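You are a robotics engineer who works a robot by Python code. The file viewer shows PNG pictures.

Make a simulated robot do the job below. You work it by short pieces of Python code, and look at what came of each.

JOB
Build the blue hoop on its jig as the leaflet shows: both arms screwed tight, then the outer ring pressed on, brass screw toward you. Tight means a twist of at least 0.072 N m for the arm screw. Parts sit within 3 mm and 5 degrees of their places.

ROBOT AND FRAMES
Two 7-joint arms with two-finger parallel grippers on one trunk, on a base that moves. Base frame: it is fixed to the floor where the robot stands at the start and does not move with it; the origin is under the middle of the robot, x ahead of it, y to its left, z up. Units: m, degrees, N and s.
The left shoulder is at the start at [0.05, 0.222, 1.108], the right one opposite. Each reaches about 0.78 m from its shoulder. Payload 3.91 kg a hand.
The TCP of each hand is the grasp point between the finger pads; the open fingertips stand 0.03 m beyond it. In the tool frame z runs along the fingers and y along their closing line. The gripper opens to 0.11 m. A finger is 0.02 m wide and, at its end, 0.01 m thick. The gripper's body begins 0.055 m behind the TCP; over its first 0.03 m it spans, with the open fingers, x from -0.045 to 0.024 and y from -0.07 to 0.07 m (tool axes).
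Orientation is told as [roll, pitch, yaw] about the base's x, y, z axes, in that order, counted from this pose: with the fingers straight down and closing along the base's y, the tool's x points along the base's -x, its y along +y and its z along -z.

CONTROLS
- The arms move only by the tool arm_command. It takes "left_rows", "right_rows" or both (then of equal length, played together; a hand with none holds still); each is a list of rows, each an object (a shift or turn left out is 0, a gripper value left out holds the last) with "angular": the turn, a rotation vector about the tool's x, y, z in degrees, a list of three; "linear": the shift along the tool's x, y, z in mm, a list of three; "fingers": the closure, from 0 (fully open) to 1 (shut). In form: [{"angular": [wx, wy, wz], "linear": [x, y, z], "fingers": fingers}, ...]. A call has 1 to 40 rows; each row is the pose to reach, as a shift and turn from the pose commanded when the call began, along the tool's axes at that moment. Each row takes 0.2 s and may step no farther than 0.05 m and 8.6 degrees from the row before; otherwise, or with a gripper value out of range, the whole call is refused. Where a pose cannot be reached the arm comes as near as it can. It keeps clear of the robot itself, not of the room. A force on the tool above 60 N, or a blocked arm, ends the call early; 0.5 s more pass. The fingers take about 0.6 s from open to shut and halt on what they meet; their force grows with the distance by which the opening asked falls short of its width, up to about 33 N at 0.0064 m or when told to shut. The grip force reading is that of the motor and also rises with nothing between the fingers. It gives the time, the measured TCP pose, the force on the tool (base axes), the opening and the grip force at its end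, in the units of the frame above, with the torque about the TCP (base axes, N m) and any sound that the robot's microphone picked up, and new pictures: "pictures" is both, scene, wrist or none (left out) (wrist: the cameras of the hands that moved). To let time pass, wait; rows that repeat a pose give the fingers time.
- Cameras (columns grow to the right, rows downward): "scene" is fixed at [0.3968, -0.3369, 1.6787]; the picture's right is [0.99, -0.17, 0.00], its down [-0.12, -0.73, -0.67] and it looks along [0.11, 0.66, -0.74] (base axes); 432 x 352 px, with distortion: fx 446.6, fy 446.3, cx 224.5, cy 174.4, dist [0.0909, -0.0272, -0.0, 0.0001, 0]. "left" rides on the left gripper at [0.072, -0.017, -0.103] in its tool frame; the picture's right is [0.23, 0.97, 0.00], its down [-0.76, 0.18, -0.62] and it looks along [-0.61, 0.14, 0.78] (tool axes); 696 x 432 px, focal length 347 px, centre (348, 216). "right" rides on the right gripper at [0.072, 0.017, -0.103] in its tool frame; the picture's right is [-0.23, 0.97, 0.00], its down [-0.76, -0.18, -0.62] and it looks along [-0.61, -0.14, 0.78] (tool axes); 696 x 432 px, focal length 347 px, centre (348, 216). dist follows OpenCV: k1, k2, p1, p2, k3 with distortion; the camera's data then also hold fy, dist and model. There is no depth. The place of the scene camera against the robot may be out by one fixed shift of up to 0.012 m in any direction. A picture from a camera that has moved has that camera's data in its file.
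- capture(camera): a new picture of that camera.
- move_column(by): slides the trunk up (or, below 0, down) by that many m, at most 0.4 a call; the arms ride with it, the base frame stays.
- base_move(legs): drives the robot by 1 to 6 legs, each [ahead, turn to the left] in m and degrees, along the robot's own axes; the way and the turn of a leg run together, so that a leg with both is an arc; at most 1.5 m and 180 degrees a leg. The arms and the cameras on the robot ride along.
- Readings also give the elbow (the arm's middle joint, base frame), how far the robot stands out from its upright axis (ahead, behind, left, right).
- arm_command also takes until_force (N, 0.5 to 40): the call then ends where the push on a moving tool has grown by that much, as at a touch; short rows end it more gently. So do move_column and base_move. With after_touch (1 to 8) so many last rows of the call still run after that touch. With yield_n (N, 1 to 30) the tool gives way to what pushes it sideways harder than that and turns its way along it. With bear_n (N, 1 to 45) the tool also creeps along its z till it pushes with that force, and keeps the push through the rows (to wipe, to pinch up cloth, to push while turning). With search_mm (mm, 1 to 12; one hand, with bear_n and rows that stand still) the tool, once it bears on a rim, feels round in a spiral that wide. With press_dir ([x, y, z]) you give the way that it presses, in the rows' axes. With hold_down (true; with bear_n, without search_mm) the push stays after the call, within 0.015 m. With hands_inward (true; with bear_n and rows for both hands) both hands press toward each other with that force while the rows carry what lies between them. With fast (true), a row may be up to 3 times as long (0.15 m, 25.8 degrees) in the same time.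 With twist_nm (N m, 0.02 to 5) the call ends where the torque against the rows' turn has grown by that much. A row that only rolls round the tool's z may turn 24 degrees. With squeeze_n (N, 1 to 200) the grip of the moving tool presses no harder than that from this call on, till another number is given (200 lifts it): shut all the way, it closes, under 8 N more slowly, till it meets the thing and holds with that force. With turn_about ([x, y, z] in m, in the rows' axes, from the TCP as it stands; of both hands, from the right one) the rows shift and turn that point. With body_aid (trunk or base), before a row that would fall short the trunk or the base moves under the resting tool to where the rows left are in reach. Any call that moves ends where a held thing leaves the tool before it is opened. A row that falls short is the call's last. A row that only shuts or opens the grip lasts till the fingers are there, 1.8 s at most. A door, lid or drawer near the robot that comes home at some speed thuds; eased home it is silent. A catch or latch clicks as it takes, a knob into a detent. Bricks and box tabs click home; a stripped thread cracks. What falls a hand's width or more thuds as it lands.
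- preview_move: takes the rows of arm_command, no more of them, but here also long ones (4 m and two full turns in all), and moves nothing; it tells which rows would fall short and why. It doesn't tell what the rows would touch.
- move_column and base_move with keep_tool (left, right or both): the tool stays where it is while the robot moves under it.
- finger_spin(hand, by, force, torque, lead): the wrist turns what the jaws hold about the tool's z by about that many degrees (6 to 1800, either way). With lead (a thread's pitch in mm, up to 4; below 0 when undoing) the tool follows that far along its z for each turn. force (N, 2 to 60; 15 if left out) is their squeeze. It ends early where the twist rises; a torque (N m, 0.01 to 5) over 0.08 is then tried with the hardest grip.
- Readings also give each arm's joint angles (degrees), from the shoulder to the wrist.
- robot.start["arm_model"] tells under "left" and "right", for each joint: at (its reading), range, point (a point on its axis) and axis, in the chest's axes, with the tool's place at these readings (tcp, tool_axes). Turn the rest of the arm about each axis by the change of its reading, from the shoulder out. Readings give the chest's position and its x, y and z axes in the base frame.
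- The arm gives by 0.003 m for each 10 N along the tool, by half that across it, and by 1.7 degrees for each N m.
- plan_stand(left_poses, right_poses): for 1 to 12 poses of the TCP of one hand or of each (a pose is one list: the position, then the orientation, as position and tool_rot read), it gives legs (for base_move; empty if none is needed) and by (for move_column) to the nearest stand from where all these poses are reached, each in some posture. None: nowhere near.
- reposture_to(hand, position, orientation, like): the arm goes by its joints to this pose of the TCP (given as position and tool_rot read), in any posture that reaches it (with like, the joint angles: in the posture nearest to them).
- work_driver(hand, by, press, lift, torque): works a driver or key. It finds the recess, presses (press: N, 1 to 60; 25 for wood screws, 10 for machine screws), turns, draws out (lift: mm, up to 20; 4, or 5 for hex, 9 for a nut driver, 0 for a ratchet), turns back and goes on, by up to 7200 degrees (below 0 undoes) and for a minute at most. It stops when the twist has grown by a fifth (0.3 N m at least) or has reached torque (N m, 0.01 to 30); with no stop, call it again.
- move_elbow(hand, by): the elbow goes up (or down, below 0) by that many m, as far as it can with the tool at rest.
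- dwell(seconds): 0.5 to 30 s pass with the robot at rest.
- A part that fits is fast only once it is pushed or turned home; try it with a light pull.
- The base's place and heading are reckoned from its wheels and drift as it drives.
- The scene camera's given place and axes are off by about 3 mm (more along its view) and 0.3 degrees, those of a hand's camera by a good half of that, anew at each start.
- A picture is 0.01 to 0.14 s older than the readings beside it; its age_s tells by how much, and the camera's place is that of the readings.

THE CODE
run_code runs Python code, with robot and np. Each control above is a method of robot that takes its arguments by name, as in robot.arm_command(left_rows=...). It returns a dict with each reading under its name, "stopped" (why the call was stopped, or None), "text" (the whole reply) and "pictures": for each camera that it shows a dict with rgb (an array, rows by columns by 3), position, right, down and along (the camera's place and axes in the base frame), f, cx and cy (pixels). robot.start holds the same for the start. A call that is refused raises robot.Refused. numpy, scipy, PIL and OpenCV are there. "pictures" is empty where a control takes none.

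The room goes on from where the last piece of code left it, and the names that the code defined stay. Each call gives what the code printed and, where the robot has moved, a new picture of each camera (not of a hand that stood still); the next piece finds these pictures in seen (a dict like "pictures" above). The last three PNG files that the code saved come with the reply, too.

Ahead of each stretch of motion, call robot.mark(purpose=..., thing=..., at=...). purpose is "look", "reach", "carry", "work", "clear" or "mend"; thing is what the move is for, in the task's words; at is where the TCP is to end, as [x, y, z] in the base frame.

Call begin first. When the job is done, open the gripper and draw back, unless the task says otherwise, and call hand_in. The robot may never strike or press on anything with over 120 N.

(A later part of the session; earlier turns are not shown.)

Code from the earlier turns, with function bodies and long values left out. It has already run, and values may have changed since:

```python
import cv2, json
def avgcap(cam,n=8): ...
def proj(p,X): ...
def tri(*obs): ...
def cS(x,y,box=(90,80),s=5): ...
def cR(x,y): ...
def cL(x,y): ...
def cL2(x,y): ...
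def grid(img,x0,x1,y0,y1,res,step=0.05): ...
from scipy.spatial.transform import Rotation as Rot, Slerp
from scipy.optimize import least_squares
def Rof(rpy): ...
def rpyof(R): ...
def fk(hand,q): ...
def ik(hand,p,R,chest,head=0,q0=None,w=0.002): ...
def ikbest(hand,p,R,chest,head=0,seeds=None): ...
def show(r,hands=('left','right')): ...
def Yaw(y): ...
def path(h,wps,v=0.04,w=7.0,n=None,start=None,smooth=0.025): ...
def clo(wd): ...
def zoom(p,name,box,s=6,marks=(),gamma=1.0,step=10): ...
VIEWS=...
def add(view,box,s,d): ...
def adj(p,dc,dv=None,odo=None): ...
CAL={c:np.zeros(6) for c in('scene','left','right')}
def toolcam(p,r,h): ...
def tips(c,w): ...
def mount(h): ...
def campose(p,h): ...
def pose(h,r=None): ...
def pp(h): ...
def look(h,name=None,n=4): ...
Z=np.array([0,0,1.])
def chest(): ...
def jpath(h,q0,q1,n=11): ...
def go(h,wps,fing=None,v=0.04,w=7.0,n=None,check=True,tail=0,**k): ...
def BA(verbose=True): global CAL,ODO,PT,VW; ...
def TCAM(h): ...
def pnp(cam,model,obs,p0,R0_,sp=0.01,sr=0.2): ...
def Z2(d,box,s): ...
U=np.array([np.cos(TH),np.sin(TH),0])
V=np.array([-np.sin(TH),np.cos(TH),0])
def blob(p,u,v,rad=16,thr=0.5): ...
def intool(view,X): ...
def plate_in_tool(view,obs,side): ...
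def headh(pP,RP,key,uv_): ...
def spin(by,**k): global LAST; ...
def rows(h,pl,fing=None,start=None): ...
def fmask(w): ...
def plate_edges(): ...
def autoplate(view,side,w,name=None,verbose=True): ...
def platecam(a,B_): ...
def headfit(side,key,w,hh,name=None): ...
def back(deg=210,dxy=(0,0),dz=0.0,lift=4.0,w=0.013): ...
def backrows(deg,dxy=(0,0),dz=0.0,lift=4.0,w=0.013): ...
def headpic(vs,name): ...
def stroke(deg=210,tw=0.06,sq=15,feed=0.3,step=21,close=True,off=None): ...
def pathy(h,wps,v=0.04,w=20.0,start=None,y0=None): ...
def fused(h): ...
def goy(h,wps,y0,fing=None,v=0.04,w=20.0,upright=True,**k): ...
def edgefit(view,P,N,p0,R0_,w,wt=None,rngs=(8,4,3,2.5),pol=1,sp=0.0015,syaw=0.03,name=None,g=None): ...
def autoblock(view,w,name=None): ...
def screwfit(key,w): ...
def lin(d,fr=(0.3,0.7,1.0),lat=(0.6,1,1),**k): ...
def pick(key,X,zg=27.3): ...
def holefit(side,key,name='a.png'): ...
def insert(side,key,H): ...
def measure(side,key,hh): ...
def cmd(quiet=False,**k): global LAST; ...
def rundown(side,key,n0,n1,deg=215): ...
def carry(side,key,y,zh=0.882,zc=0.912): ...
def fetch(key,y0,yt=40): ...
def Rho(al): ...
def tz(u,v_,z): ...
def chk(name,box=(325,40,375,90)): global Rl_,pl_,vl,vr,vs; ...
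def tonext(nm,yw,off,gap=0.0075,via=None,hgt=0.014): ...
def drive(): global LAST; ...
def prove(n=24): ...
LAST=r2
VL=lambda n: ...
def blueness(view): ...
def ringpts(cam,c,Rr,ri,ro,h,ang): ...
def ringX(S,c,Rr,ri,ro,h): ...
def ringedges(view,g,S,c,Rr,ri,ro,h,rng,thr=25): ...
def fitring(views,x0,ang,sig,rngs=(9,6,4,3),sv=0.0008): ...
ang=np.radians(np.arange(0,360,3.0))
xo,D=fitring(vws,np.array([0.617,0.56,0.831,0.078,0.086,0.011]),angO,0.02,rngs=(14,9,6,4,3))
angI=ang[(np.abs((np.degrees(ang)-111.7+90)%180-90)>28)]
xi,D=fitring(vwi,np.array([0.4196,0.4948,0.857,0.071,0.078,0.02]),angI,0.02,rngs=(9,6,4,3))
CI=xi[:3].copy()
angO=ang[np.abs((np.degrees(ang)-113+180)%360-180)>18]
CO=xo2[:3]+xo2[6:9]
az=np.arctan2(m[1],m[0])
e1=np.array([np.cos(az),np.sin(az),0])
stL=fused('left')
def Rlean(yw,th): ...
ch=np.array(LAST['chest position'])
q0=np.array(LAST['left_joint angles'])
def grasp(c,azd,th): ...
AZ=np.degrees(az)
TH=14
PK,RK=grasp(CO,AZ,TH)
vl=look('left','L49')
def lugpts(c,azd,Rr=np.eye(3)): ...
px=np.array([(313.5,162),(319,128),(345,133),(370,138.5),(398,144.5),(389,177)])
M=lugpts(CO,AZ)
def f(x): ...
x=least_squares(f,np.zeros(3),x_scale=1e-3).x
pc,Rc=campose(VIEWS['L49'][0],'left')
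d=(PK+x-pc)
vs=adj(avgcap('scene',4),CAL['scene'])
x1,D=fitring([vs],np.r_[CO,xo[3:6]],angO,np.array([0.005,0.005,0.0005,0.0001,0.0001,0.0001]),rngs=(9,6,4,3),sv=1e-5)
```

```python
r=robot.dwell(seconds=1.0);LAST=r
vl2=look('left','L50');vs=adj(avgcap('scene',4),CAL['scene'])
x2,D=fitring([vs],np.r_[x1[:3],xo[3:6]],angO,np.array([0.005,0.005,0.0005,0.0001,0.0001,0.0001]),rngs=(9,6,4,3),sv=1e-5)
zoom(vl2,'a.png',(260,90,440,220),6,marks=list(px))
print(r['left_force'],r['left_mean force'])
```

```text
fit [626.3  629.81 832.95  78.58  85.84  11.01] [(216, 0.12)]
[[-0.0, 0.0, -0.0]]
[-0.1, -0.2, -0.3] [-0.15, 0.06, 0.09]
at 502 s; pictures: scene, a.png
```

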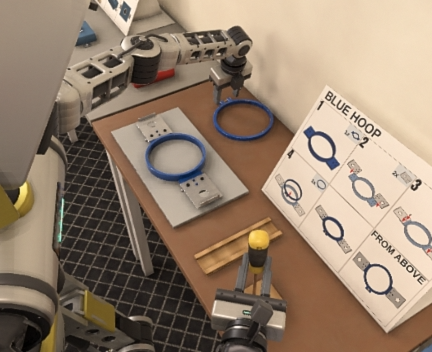

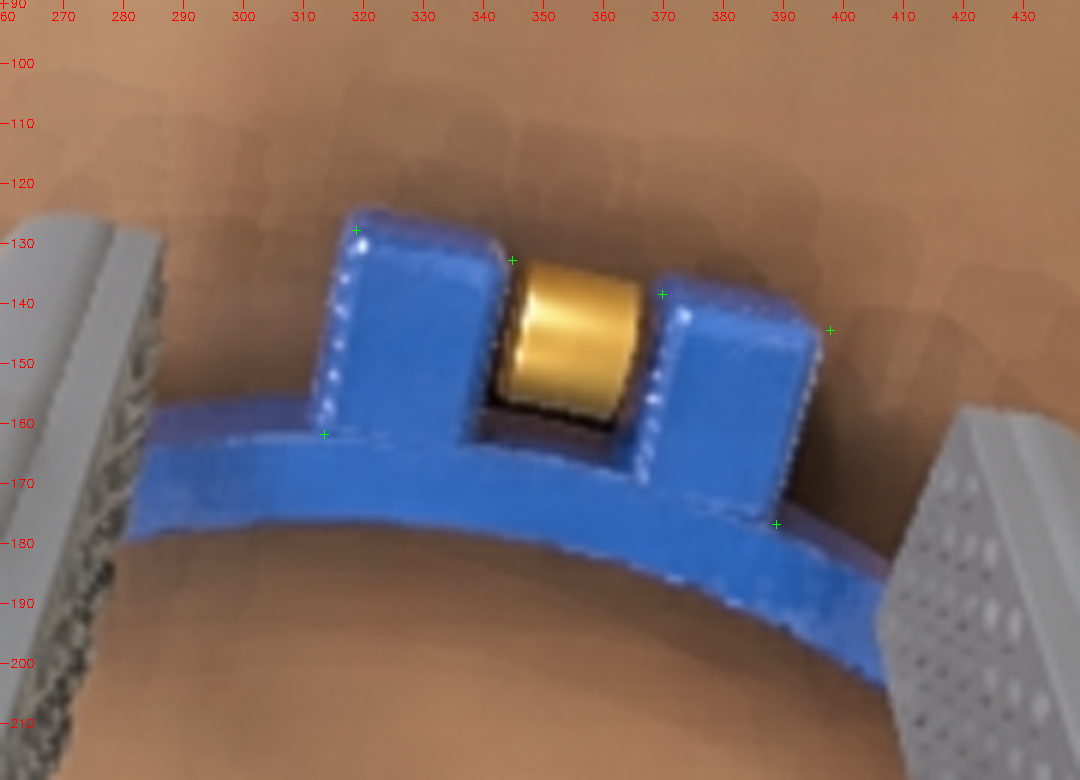

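```python
CO=CO+x;d=PK+x-pc
dl=Rc.T@(d*[1,1,0])*1000;dz=Rc.T@np.array([0,0,d[2]+0.0008])*1000
yawfix=np.degrees(Rot.from_matrix(Rc.T@RK).as_rotvec());print(yawfix)
rw=[{'linear':[float(a) for a in dl*l+dz*f],'angular':[float(a) for a in yawfix*l]} for l,f in [(0.5,0.05),(0.95,0.2),(1,0.5),(1,0.8),(1,1)]]
t=robot.preview_move(left_rows=rw)['text'];print(t)
if 'every row' in t:
    robot.mark(purpose="reach",thing="outer ring's lugs",at=[float(a) for a in PK+x])
    r=cmd(left_rows=rw,until_force=4,pictures='none')
    vl=look('left','L51');pl_,Rl_=fused('left');pp('left')
    zoom(vl,'a.png',(240,100,460,250),6,marks=list(proj(vl,lugpts(CO,AZ))))
```

```text
[0.0429 0.16   0.4439]
every row is in reach
t 503.6 stopped None
left p [0.5897, 0.7119, 0.8529] rot [0.0, 13.7, -67.2] F [0.1, 0.2, -0.1] T [-0.01, 0.0, -0.01] w 0.0557 gf 0.0 q [73.2, 43.2, -91.0, 9.0, 86.6, -73.1, -100.1]
left pose [0.5907 0.711  0.8542] [  0.01  13.77 -67.26]
at 504 s; pictures: scene, left, a.png
```

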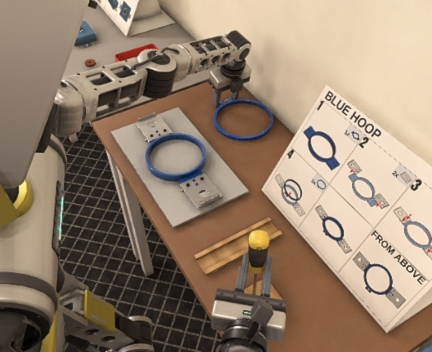

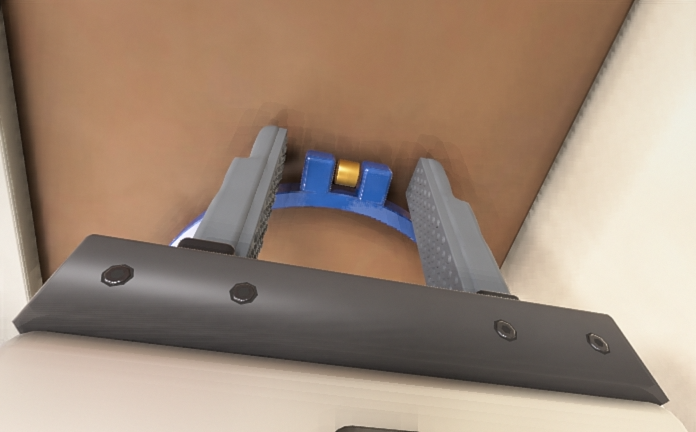

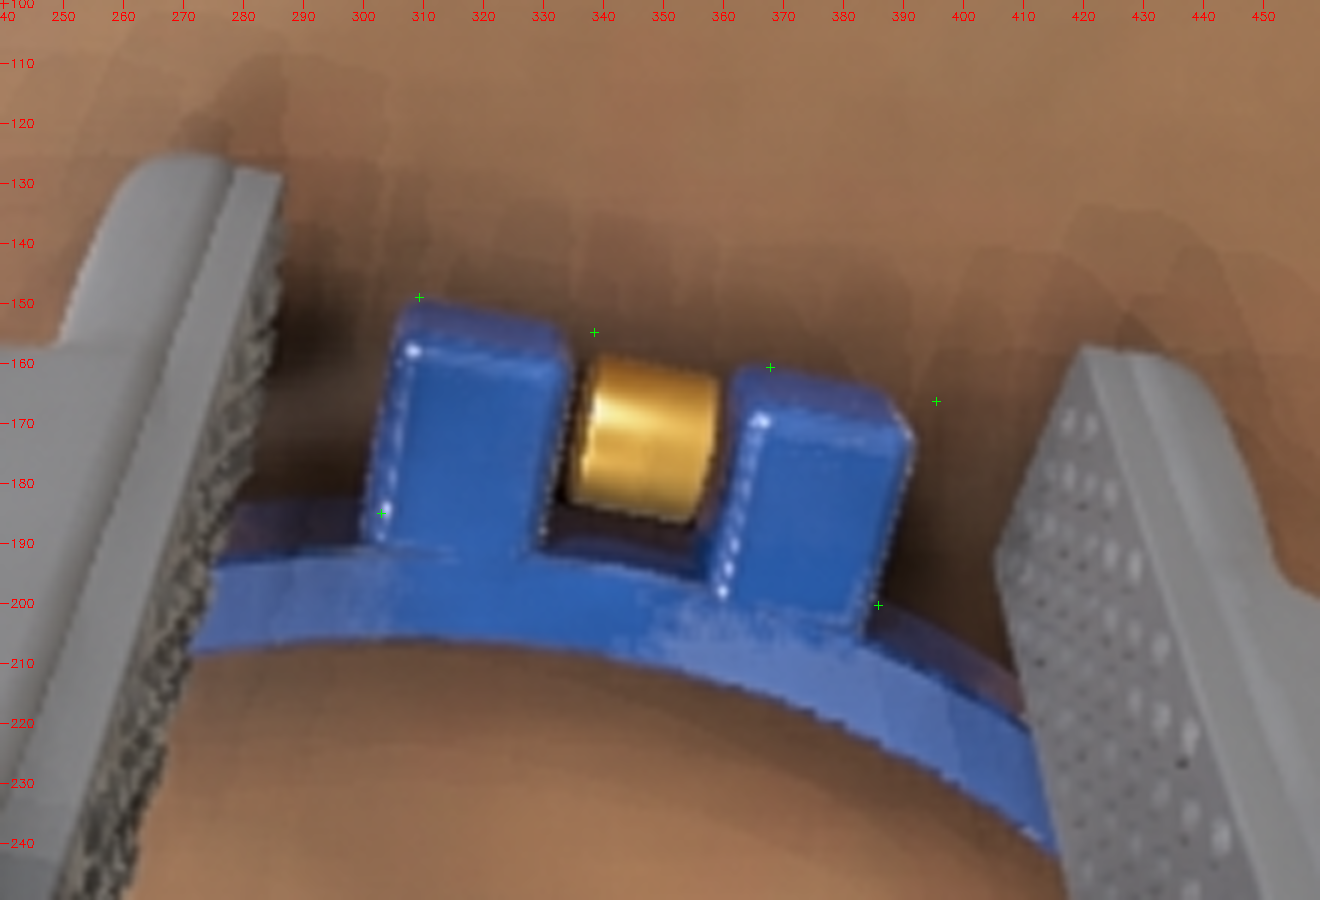

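```python
px=np.array([(301.5,191),(306.3,154.5),(335,160),(362.5,165.5),(393,171.5),(383.5,206)])
pc,Rc=campose(VIEWS['L51'][0],'left')
M=lugpts(CO,AZ)
def f(x): return np.r_[(proj(vl,M+x)-px).ravel(),x[2]/0.002]
x=least_squares(f,np.zeros(3),x_scale=1e-3).x;print(x*1000,np.round(f(x),1))
print('lug corners in tool',np.round((M+x-pc)@Rc*1000,1).tolist())
e1=np.array([np.cos(np.radians(AZ)),np.sin(np.radians(AZ)),0]);e2=np.cross(Z,e1)
for sx in(-1,1):
    q=pc+Rc@[sx*0.0105,0,0.03]-(CO+x);print('finger corner r,t,z',q@e1*1000,q@e2*1000,q[2]*1000)
```

```text
[ 0.1734 -2.5979  0.2794] [-1.3 -0.7  0.1  0.1  0.4  0.4  2.1  0.7 -0.7  0.1 -0.7 -0.6  0.1]
lug corners in tool [[-12.2, -19.3, 19.9], [3.4, -19.3, 23.7], [3.4, -7.1, 23.7], [3.4, 5.5, 23.7], [3.5, 17.7, 23.7], [-12.1, 17.7, 19.9]]
finger corner r,t,z 87.96682758685225 -0.7829980987950844 -9.407932594092339
finger corner r,t,z 108.36279800869994 -0.8475779017521339 -4.407910594124487
at 504 s; pictures: none, as the robot has not moved
```

```python
r=cmd(left_rows=[{'fingers':1.0}],squeeze_n=200,pictures='none')
vl=look('left','L52');pg,Rg=fused('left');vs=adj(avgcap('scene',4),CAL['scene'])
x2,D=fitring([vs],np.r_[x1[:3],xo[3:6]],angO,np.array([0.005,0.005,0.0005,0.0001,0.0001,0.0001]),rngs=(9,6,4,3),sv=1e-5)
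zoom(vl,'a.png',(170,100,520,290),4)
```

```text
t 504.9 stopped None
left p [0.5917, 0.7115, 0.8527] rot [0.2, 13.7, -67.2] F [0.6, -0.7, -0.7] T [0.0, 0.01, -0.04] w 0.0369 gf 32.5 q [73.2, 42.9, -90.9, 8.7, 86.6, -73.0, -100.2]
fit [626.77 629.61 832.97  78.58  85.85  11.01] [(216, 0.13)]
[[0.0, -0.0, 0.0]]
at 505 s; pictures: scene, left, a.png
```

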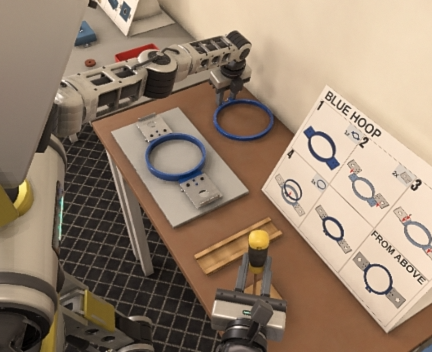

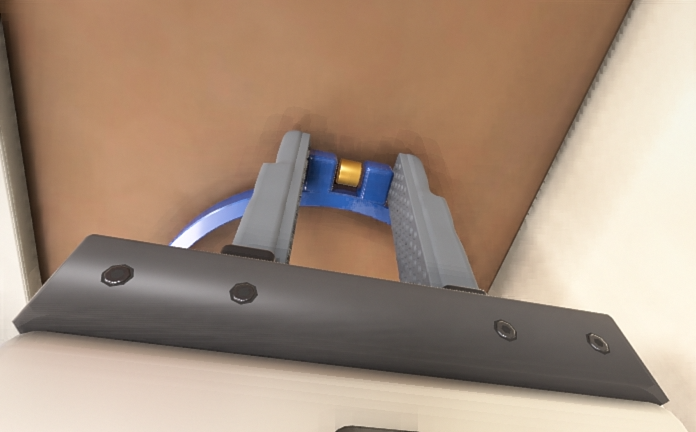

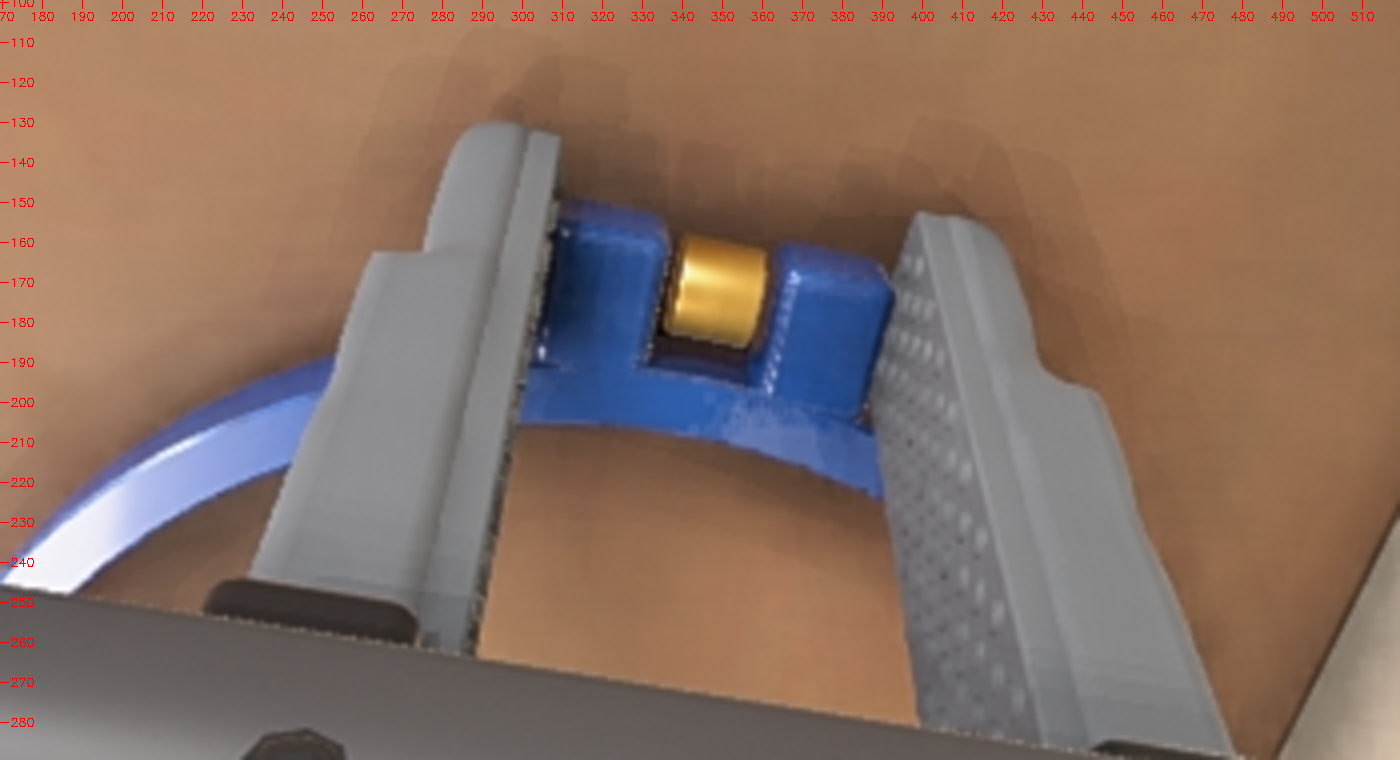

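```python
cg=x2[:3].copy();cT=Rg.T@(cg-pg);print('ring centre in tool',cT*1000, 'model', RK.T@(np.array([0,0,0])-(grasp(np.zeros(3),AZ,TH)[0]))*1000)
robot.mark(purpose="carry",thing="outer ring",at=[float(a) for a in grasp(CI,201.7,TH)[0]])
r=go('left',[(pg+Z*0.018-0.006*U-0.003*V,RK),(pg+Z*0.062-0.035*U-0.012*V,RK)],v=0.016,pictures='none')
def fitpose(views,c0,R0,ang,dims,sig,rngs=(9,6,4,3),offs=None,mask=None,thr=25):
    x=np.zeros(5);G=[blueness(v) for v in views];offs=offs or [np.zeros(3)]*len(views)
    T=lambda x:(c0+x[:3],Rot.from_rotvec([x[3],x[4],0]).as_matrix()@R0)
    for rng in rngs:
        D=[];c,Rr=T(x)
        for i,v in enumerate(views):
            S=ringpts(v,c+offs[i],Rr,*dims,ang)
            ok,tg,n2=ringedges(v,G[i],S,c+offs[i],Rr,*dims,rng if 'dist' not in v else max(rng/2,2),thr)
            if mask is not None: ok&=mask(i,S,tg)
            D.append((S[ok],tg[ok],n2[ok]))
        def res(x):
            c,Rr=T(x);return [((proj(v,ringX(S,c+offs[i],Rr,*dims))-tg)*n2).sum(1) for i,(v,(S,tg,n2)) in enumerate(zip(views,D))]
        def f(x):
            e=np.concatenate(res(x));return np.r_[np.sign(e)*np.sqrt(2*np.log1p((e/0.4)**2))*0.4,x/sig]
        x=least_squares(f,x,x_scale=1e-3).x
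    c,Rr=T(x);print('centre',np.round(c*1000,1),'d',np.round(x[:3]*1000,1),'normal(U,V) deg',np.round(np.degrees([Rr[:,2]@U,Rr[:,2]@V]),2),[(len(e),round(float(np.median(np.abs(e))),2)) for e in res(x) if len(e)])
    return c,Rr,D
vl=look('left','L53');pl_,Rl_=fused('left');vs=adj(avgcap('scene',4),CAL['scene'])
c,Rr,D=fitpose([vs],pl_+Rl_@cT,np.eye(3),angO,xo[3:6],np.array([0.005,0.005,0.005,0.1,0.1]),rngs=(14,9,6,4,3))
zoom(vs,'b.png',(190,70,300,160),9,marks=list(D[0][1]));zoom(vl,'a.png',(170,100,520,290),4)
```

```text
ring centre in tool [-91.2694  -0.0389  -1.4416] model [-93.2667   0.      -0.7361]
t 506.6 stopped None
left p [0.5632, 0.6878, 0.914] rot [-0.3, 14.2, -67.4] F [-0.6, 0.2, -0.6] T [-0.03, -0.01, -0.03] w 0.0369 gf 32.7 q [84.3, 65.7, -97.2, 53.8, 81.4, -81.5, -78.4]
left pose [0.5641 0.6872 0.915 ] [ -0.24  14.17 -67.28]
   err mm [-0.1 -0.4 -0.2] deg [ 0.07  0.28 -0.14]
centre [597.6 605.7 891.8] d [-0.3  0.2 -1.7] normal(U,V) deg [ 0.3  -0.74] [(216, 0.12)]
at 507 s; pictures: scene, left, b.png, a.png
```

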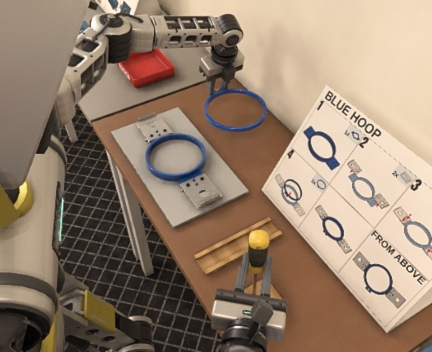

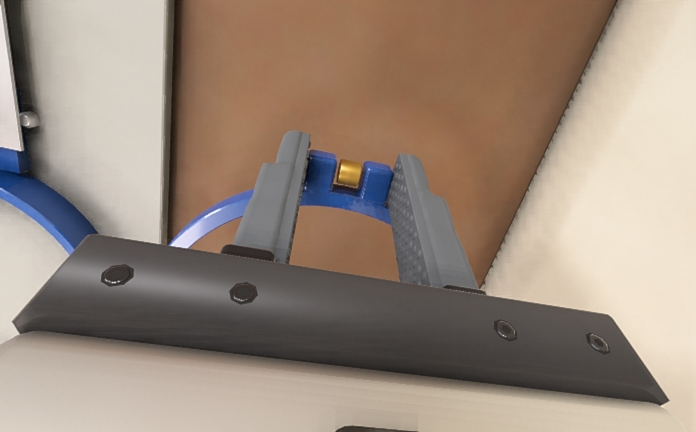

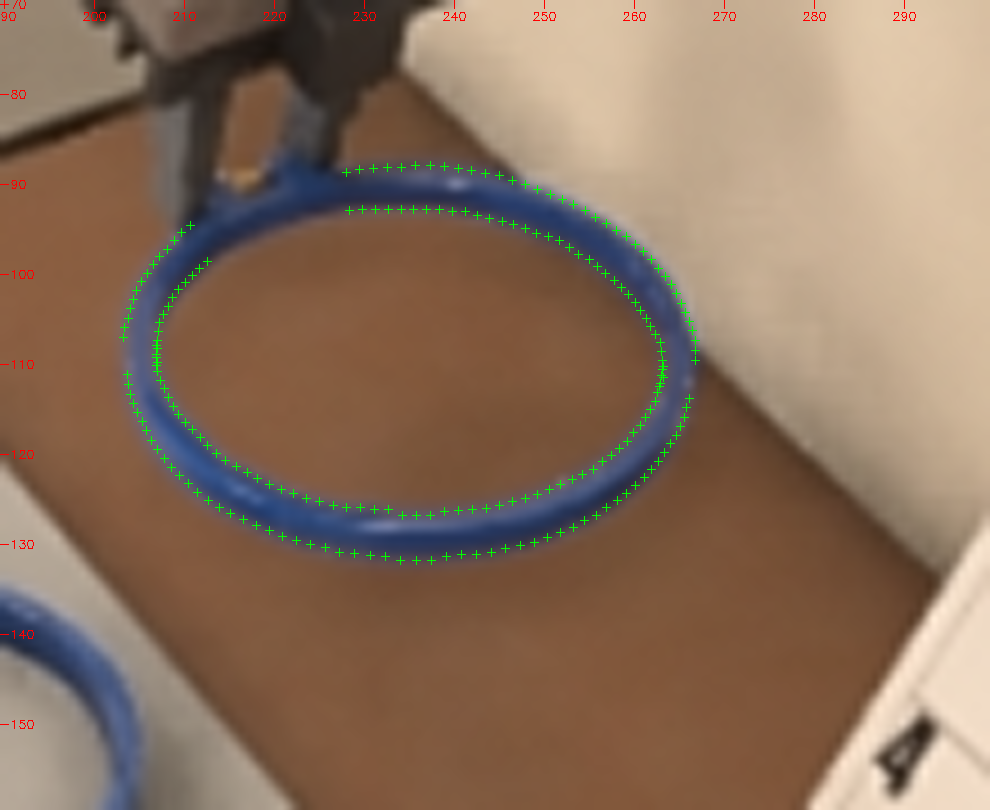

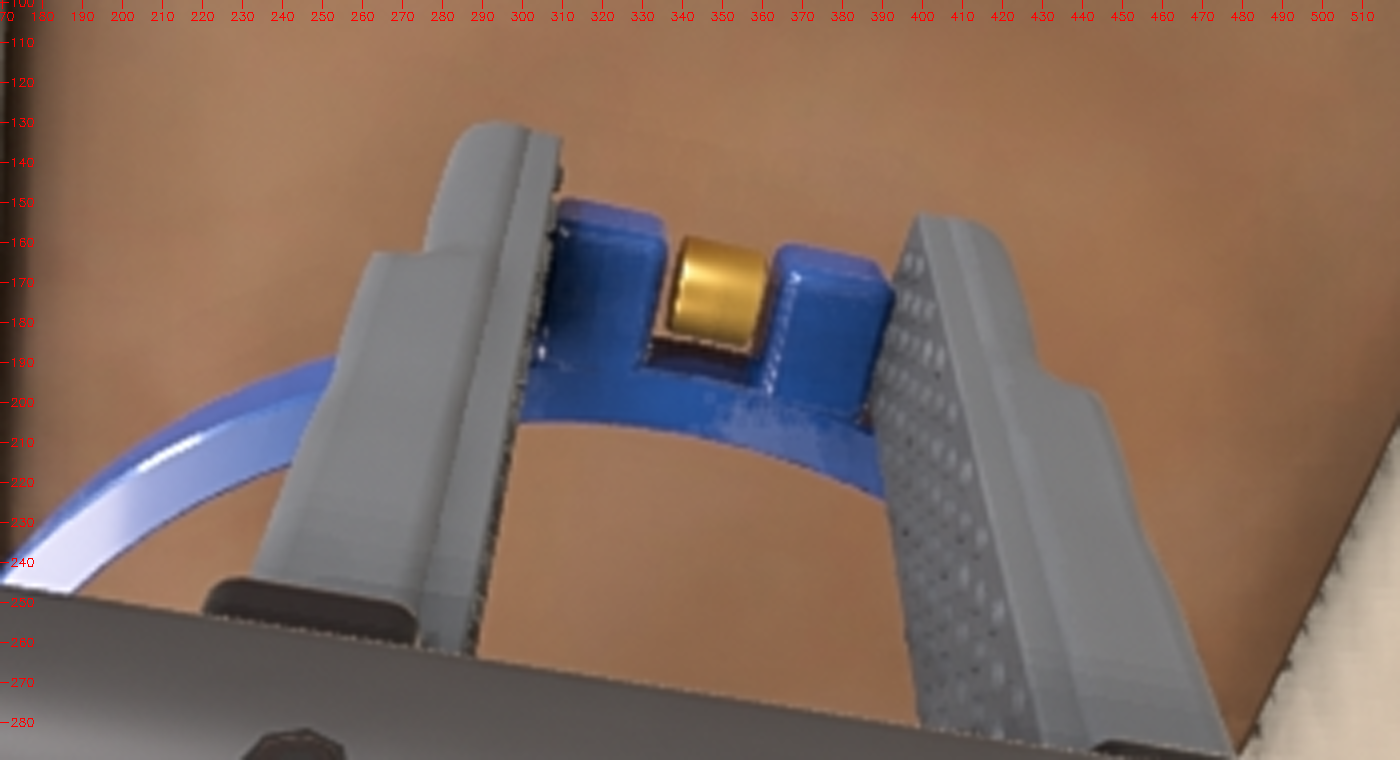

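```python
vr=look('right','R14',n=6);vs=adj(avgcap('scene',6),CAL['scene']);VS_in=vs;VR_in=vr
sg=np.array([0.004,0.004,0.004,0.0005,0.0005])
cS_,_,D=fitpose([vs],CI,np.eye(3),angI,xi[3:6],np.array([0.004,0.004,0.0004,0.0005,0.0005]))
cR_,_,D=fitpose([vr],CI,np.eye(3),angI,xi[3:6],sg,thr=15)
zoom(vr,'c.png',(150,105,290,205),8,marks=list(D[0][1]))
cT=np.array([-0.0925,0,-0.0008])
RP=Rlean(21.7,TH-0.3)
c0=pl_+Rl_@cT;c1=CI+Z*0.036
wp=[]
for s in (0.25,0.5,0.75,1.0):
    R=Rlean(AZ-180+(21.7-(AZ-180))*s,TH-0.3);c=c0+(c1-c0)*s;wp.append((c-R@cT,R))
print(np.round([w[0] for w in wp],3))
r=go('left',wp,v=0.028,w=6,pictures='none')
vl=look('left','L54');pl_,Rl_=fused('left');vs=adj(avgcap('scene',6),CAL['scene']);vr=look('right','R15',n=6)
zoom(vs,'b.png',(120,100,230,200),9);zoom(vr,'a.png',(130,70,290,205),7)
```

```text
centre [419.2 496.3 851.3] d [ 0.3  1.9 -0. ] normal(U,V) deg [-0.  0.] [(155, 0.13)]
centre [417.  496.  852.2] d [-1.8  1.6  0.9] normal(U,V) deg [-0.   -0.01] [(131, 0.24)]
[[0.49  0.641 0.912]
 [0.426 0.584 0.911]
 [0.374 0.523 0.91 ]
 [0.335 0.461 0.908]]
t 510.4 stopped None
left p [0.334, 0.4602, 0.9061] rot [0.1, 13.8, 21.9] F [0.6, -0.7, -0.5] T [-0.01, -0.02, -0.04] w 0.0369 gf 32.9 q [82.1, 103.3, -101.6, 130.5, 88.9, -83.5, 47.1]
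left pose [0.3355 0.4614 0.9066] [ 0.09 13.76 21.82]
   err mm [ 0.3  0.2 -1.8] deg [0.06 0.09 0.1 ]
at 510 s; pictures: scene, left, c.png, b.png, a.png
```

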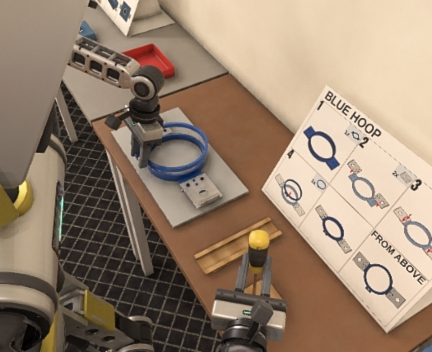

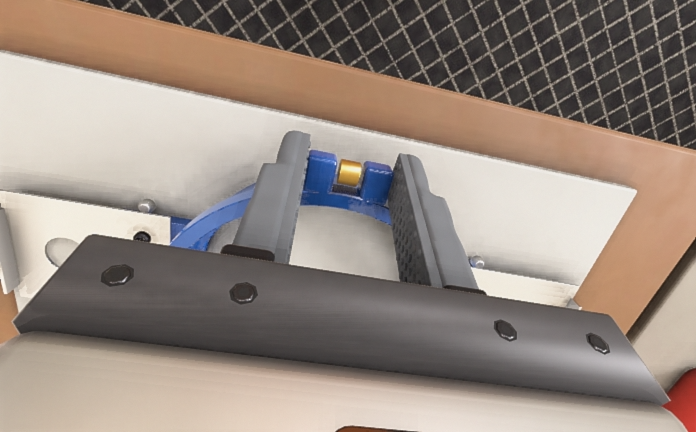

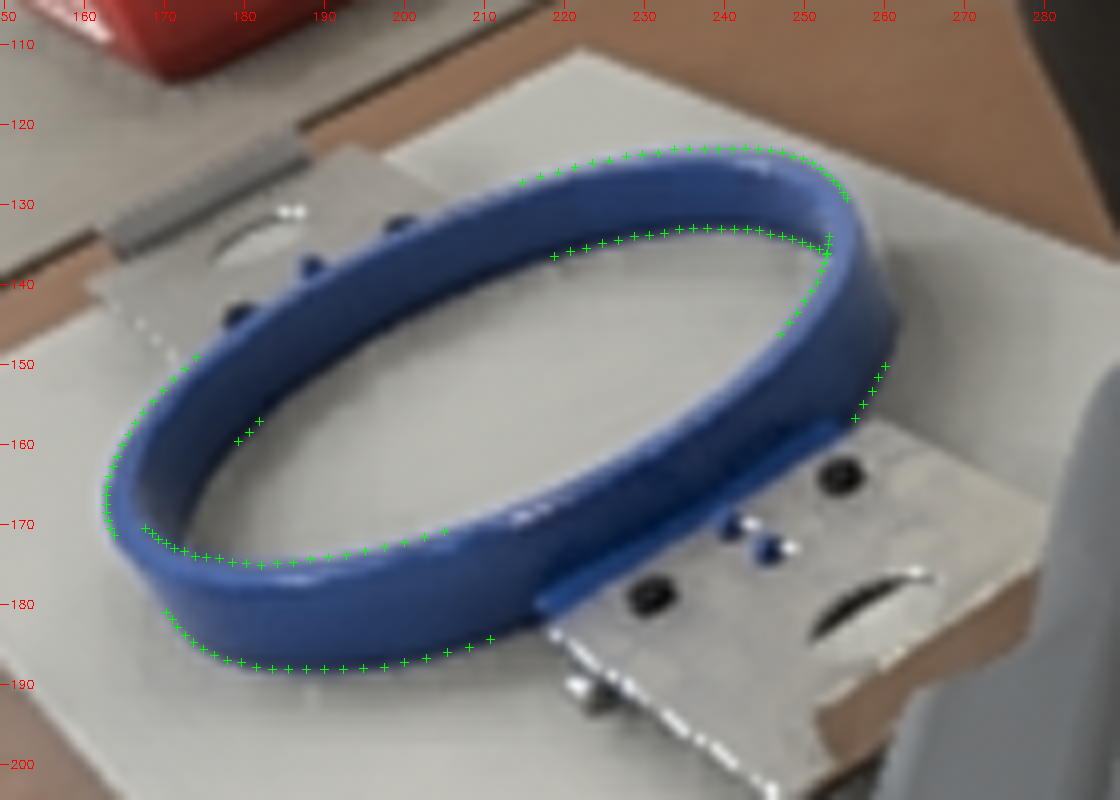

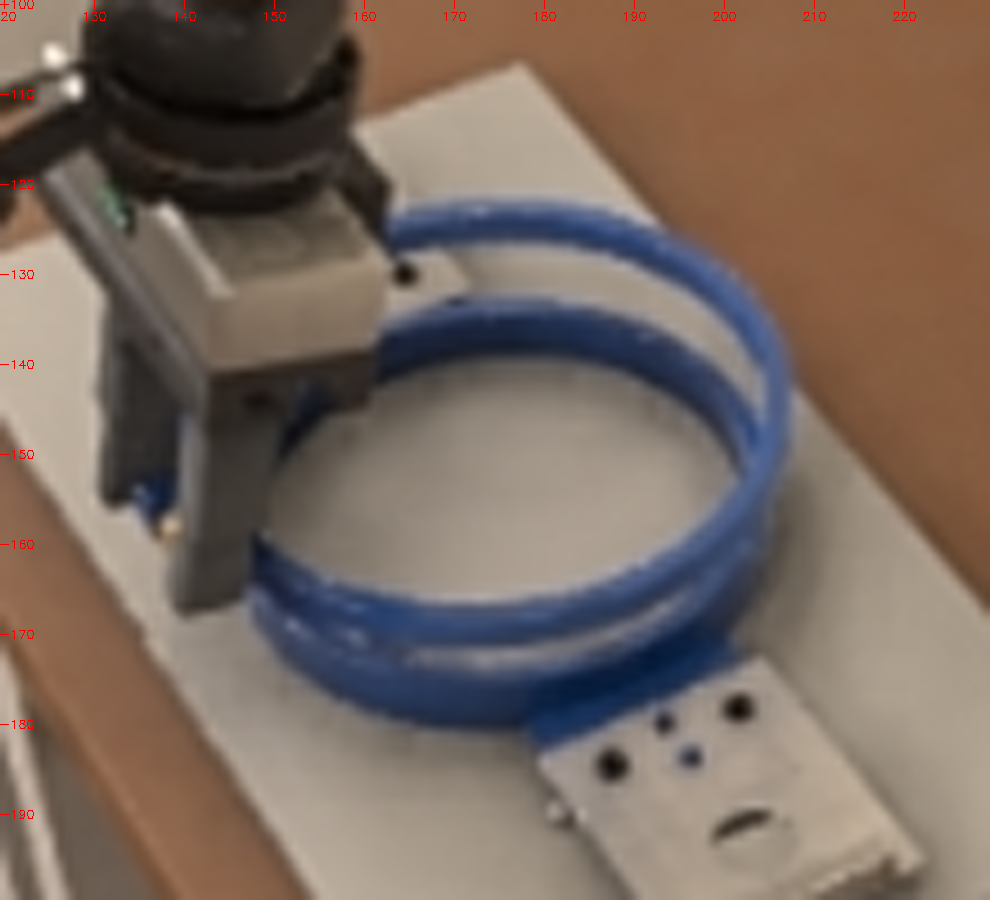

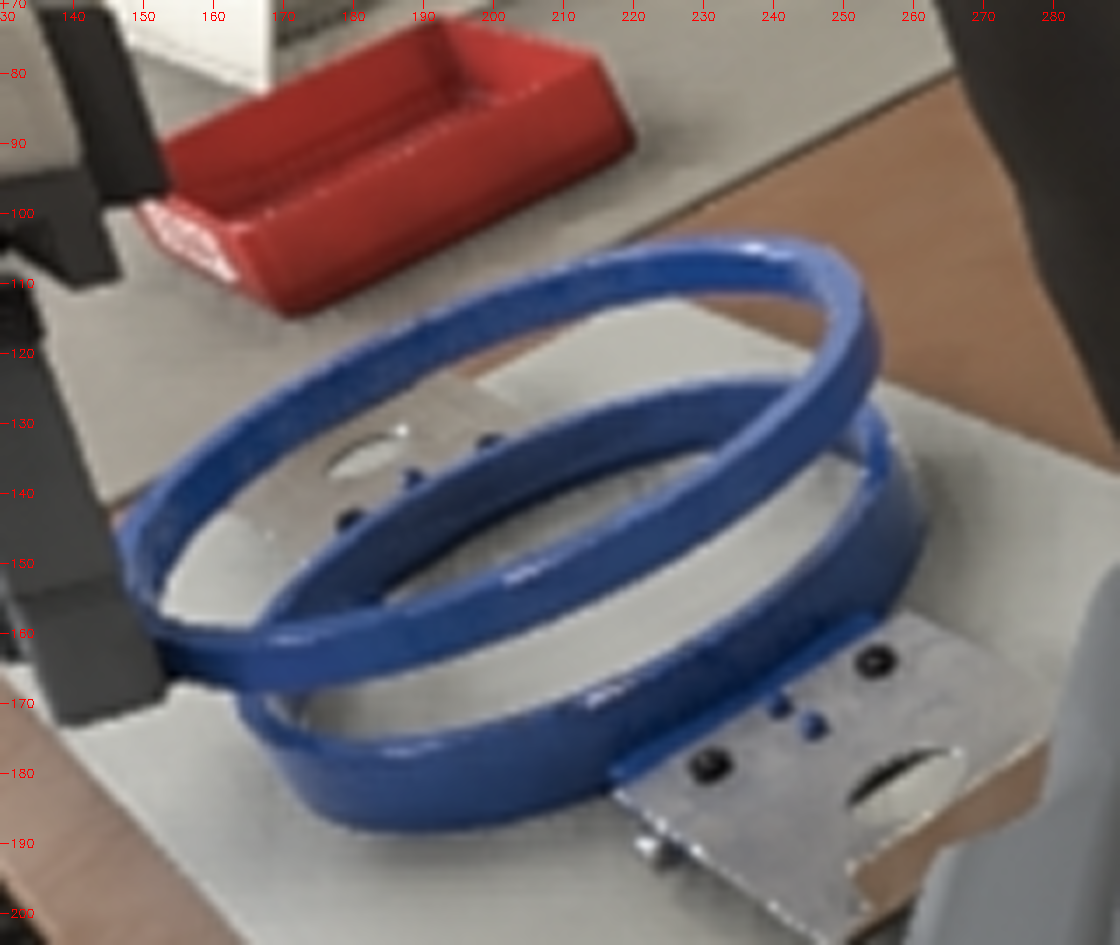

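```python
def samepose(v,ref,box):
    """give view v the pose of ref, corrected by the picture shift of a still patch"""
    g=lambda w:cv2.cvtColor(w['rgb'],cv2.COLOR_RGB2GRAY).astype(np.float32)[box[1]:box[3],box[0]:box[2]]
    Wm=np.eye(2,3,dtype=np.float32)
    cc,Wm=cv2.findTransformECC(g(ref),g(v),Wm,cv2.MOTION_TRANSLATION,(3,100,1e-6),None,1)
    q=dict(ref);q['rgb']=v['rgb'];q['cx']=ref['cx']+float(Wm[0,2]);q['cy']=ref['cy']+float(Wm[1,2]);print('  shift',np.round(Wm[:,2],2),round(cc,3));return q
angH=ang[np.abs((np.degrees(ang)-201.7+180)%360-180)>30]
def mS(i,S,tg):
    if i==0: return ~((tg[:,0]<164)&(tg[:,1]<148+(vs_z0-zcur)*300)|(tg[:,0]<150))
    return np.ones(len(S),bool)
def held(c0,R0=np.eye(3),rngs=(6,4,3,2.5),sig=np.array([0.005,0.005,0.005,0.05,0.05])):
    global vs,vr,vs_z0,zcur
    vs=adj(avgcap('scene',6),CAL['scene']);vr=samepose(look('right',n=6),VR_in,(222,168,268,200))
    vs_z0=0.886;zcur=c0[2]
    c,Rr,D=fitpose([vs,vr],c0,R0,angH,xo[3:6],sig,rngs=rngs,offs=[cS_-CI,cR_-CI],mask=mS,thr=18)
    d=c-CI;print('off U,V,z',np.round([d@U*1000,d@V*1000,d[2]*1000],2))
    zoom(vs,'b.png',(120,110,230,200),8,marks=list(D[0][1]));zoom(vr,'a.png',(130,90,290,205),7,marks=list(D[1][1]))
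    return c,Rr
c,Rr=held(pl_+Rl_@cT)
print('in tool',Rl_.T@(c-pl_)*1000)
for v,o in((vs,cS_-CI),(vr,cR_-CI)):
    c_,R_,D=fitpose([v],c,Rr,angH,xo[3:6],np.array([0.005,0.005,0.0003,0.05,0.05]),rngs=(3,2.5),offs=[o],mask=(mS if v is vs else None),thr=18)
```

```text
shift [ 0.19 -0.1 ] 0.944
centre [417.6 493.8 884.7] d [-0.7 -0.4 -0.4] normal(U,V) deg [ 0.02 -0.09] [(136, 0.25), (181, 0.12)]
off U,V,z [-1.34 -0.11 33.47]
in tool [-91.8011  -0.1158  -0.2603]
centre [417.8 493.4 884.7] d [ 0.2 -0.4 -0. ] normal(U,V) deg [-0.55  0.03] [(137, 0.24)]
centre [417.5 493.8 884.7] d [-0.1 -0.1 -0. ] normal(U,V) deg [ 0.06 -0.09] [(181, 0.13)]
at 510 s; pictures: b.png, a.png
```

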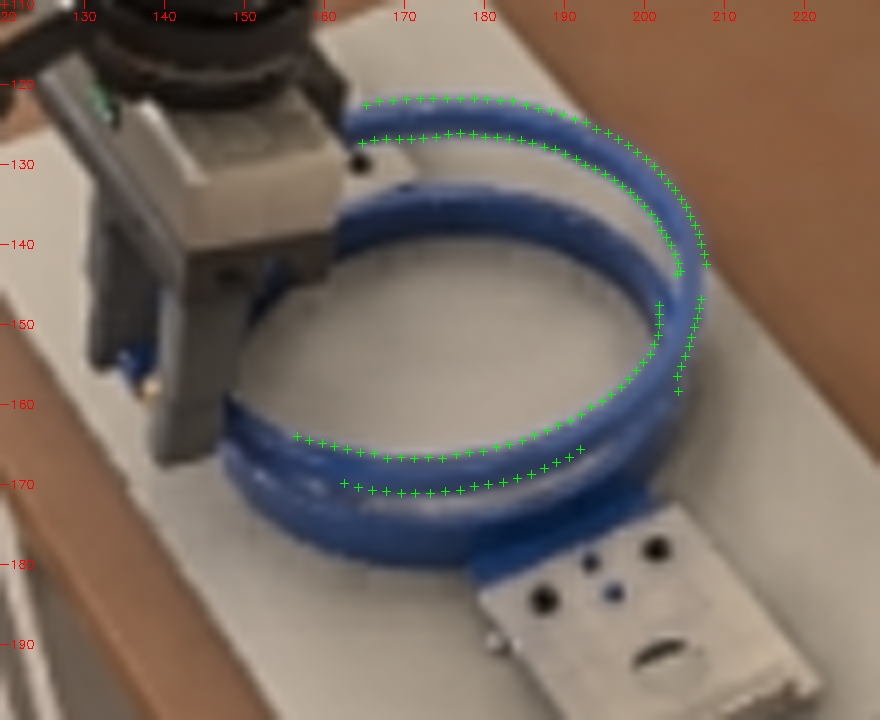

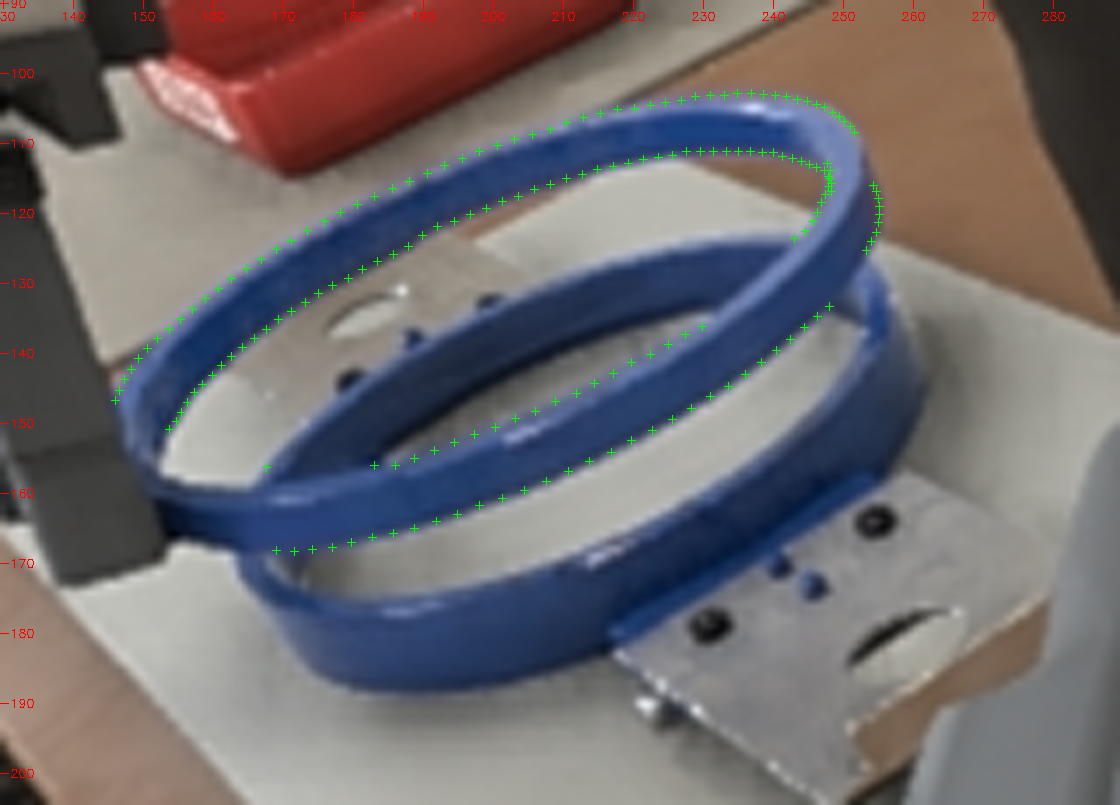

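```python
def wmove(dU,dV,dZ,steps=((0.6,0.3),(1,0.7),(1,1)),rot=None,**k):
    p,R=pose('left');dl=R.T@(U*dU+V*dV);dz=R.T@(Z*dZ)
    rw=[{'linear':[float(a) for a in dl*l+dz*f]} for l,f in steps]
    if rot is not None:
        for w_,(l,f) in zip(rw,steps): w_['angular']=[float(a) for a in R.T@np.array(rot)*l]
    return cmd(left_rows=rw,pictures='none',**k)
cT=Rl_.T@(c-pl_)
r=wmove(1.2,0.1,-18.5,steps=((0.4,0.2),(0.9,0.5),(1,0.8),(1,1)))
vl=look('left','L55');pl_,Rl_=fused('left');print((pl_+Rl_@cT-CI)@np.array([U,V,Z]).T*1000)
c,Rr=held(pl_+Rl_@cT,rngs=(3,2.5,2))
zoom(vl,'c.png',(170,100,520,290),4,gamma=0.7)
```

```text
t 511.7 stopped None
left p [0.3358, 0.4617, 0.8875] rot [0.1, 13.8, 21.7] F [-0.5, 0.1, -0.1] T [-0.01, 0.05, 0.03] w 0.0369 gf 33.2 q [80.1, 101.8, -103.7, 128.8, 87.0, -80.0, 46.8]
[ 0.0622  0.6088 15.2387]
  shift [ 0.22 -0.1 ] 0.883
centre [419.1 495.4 867.2] d [0.5 0.4 0.7] normal(U,V) deg [-0.11 -0.38] [(115, 0.26), (143, 0.14)]
off U,V,z [ 0.65  0.82 15.97]
at 512 s; pictures: scene, left, b.png, a.png, c.png
```

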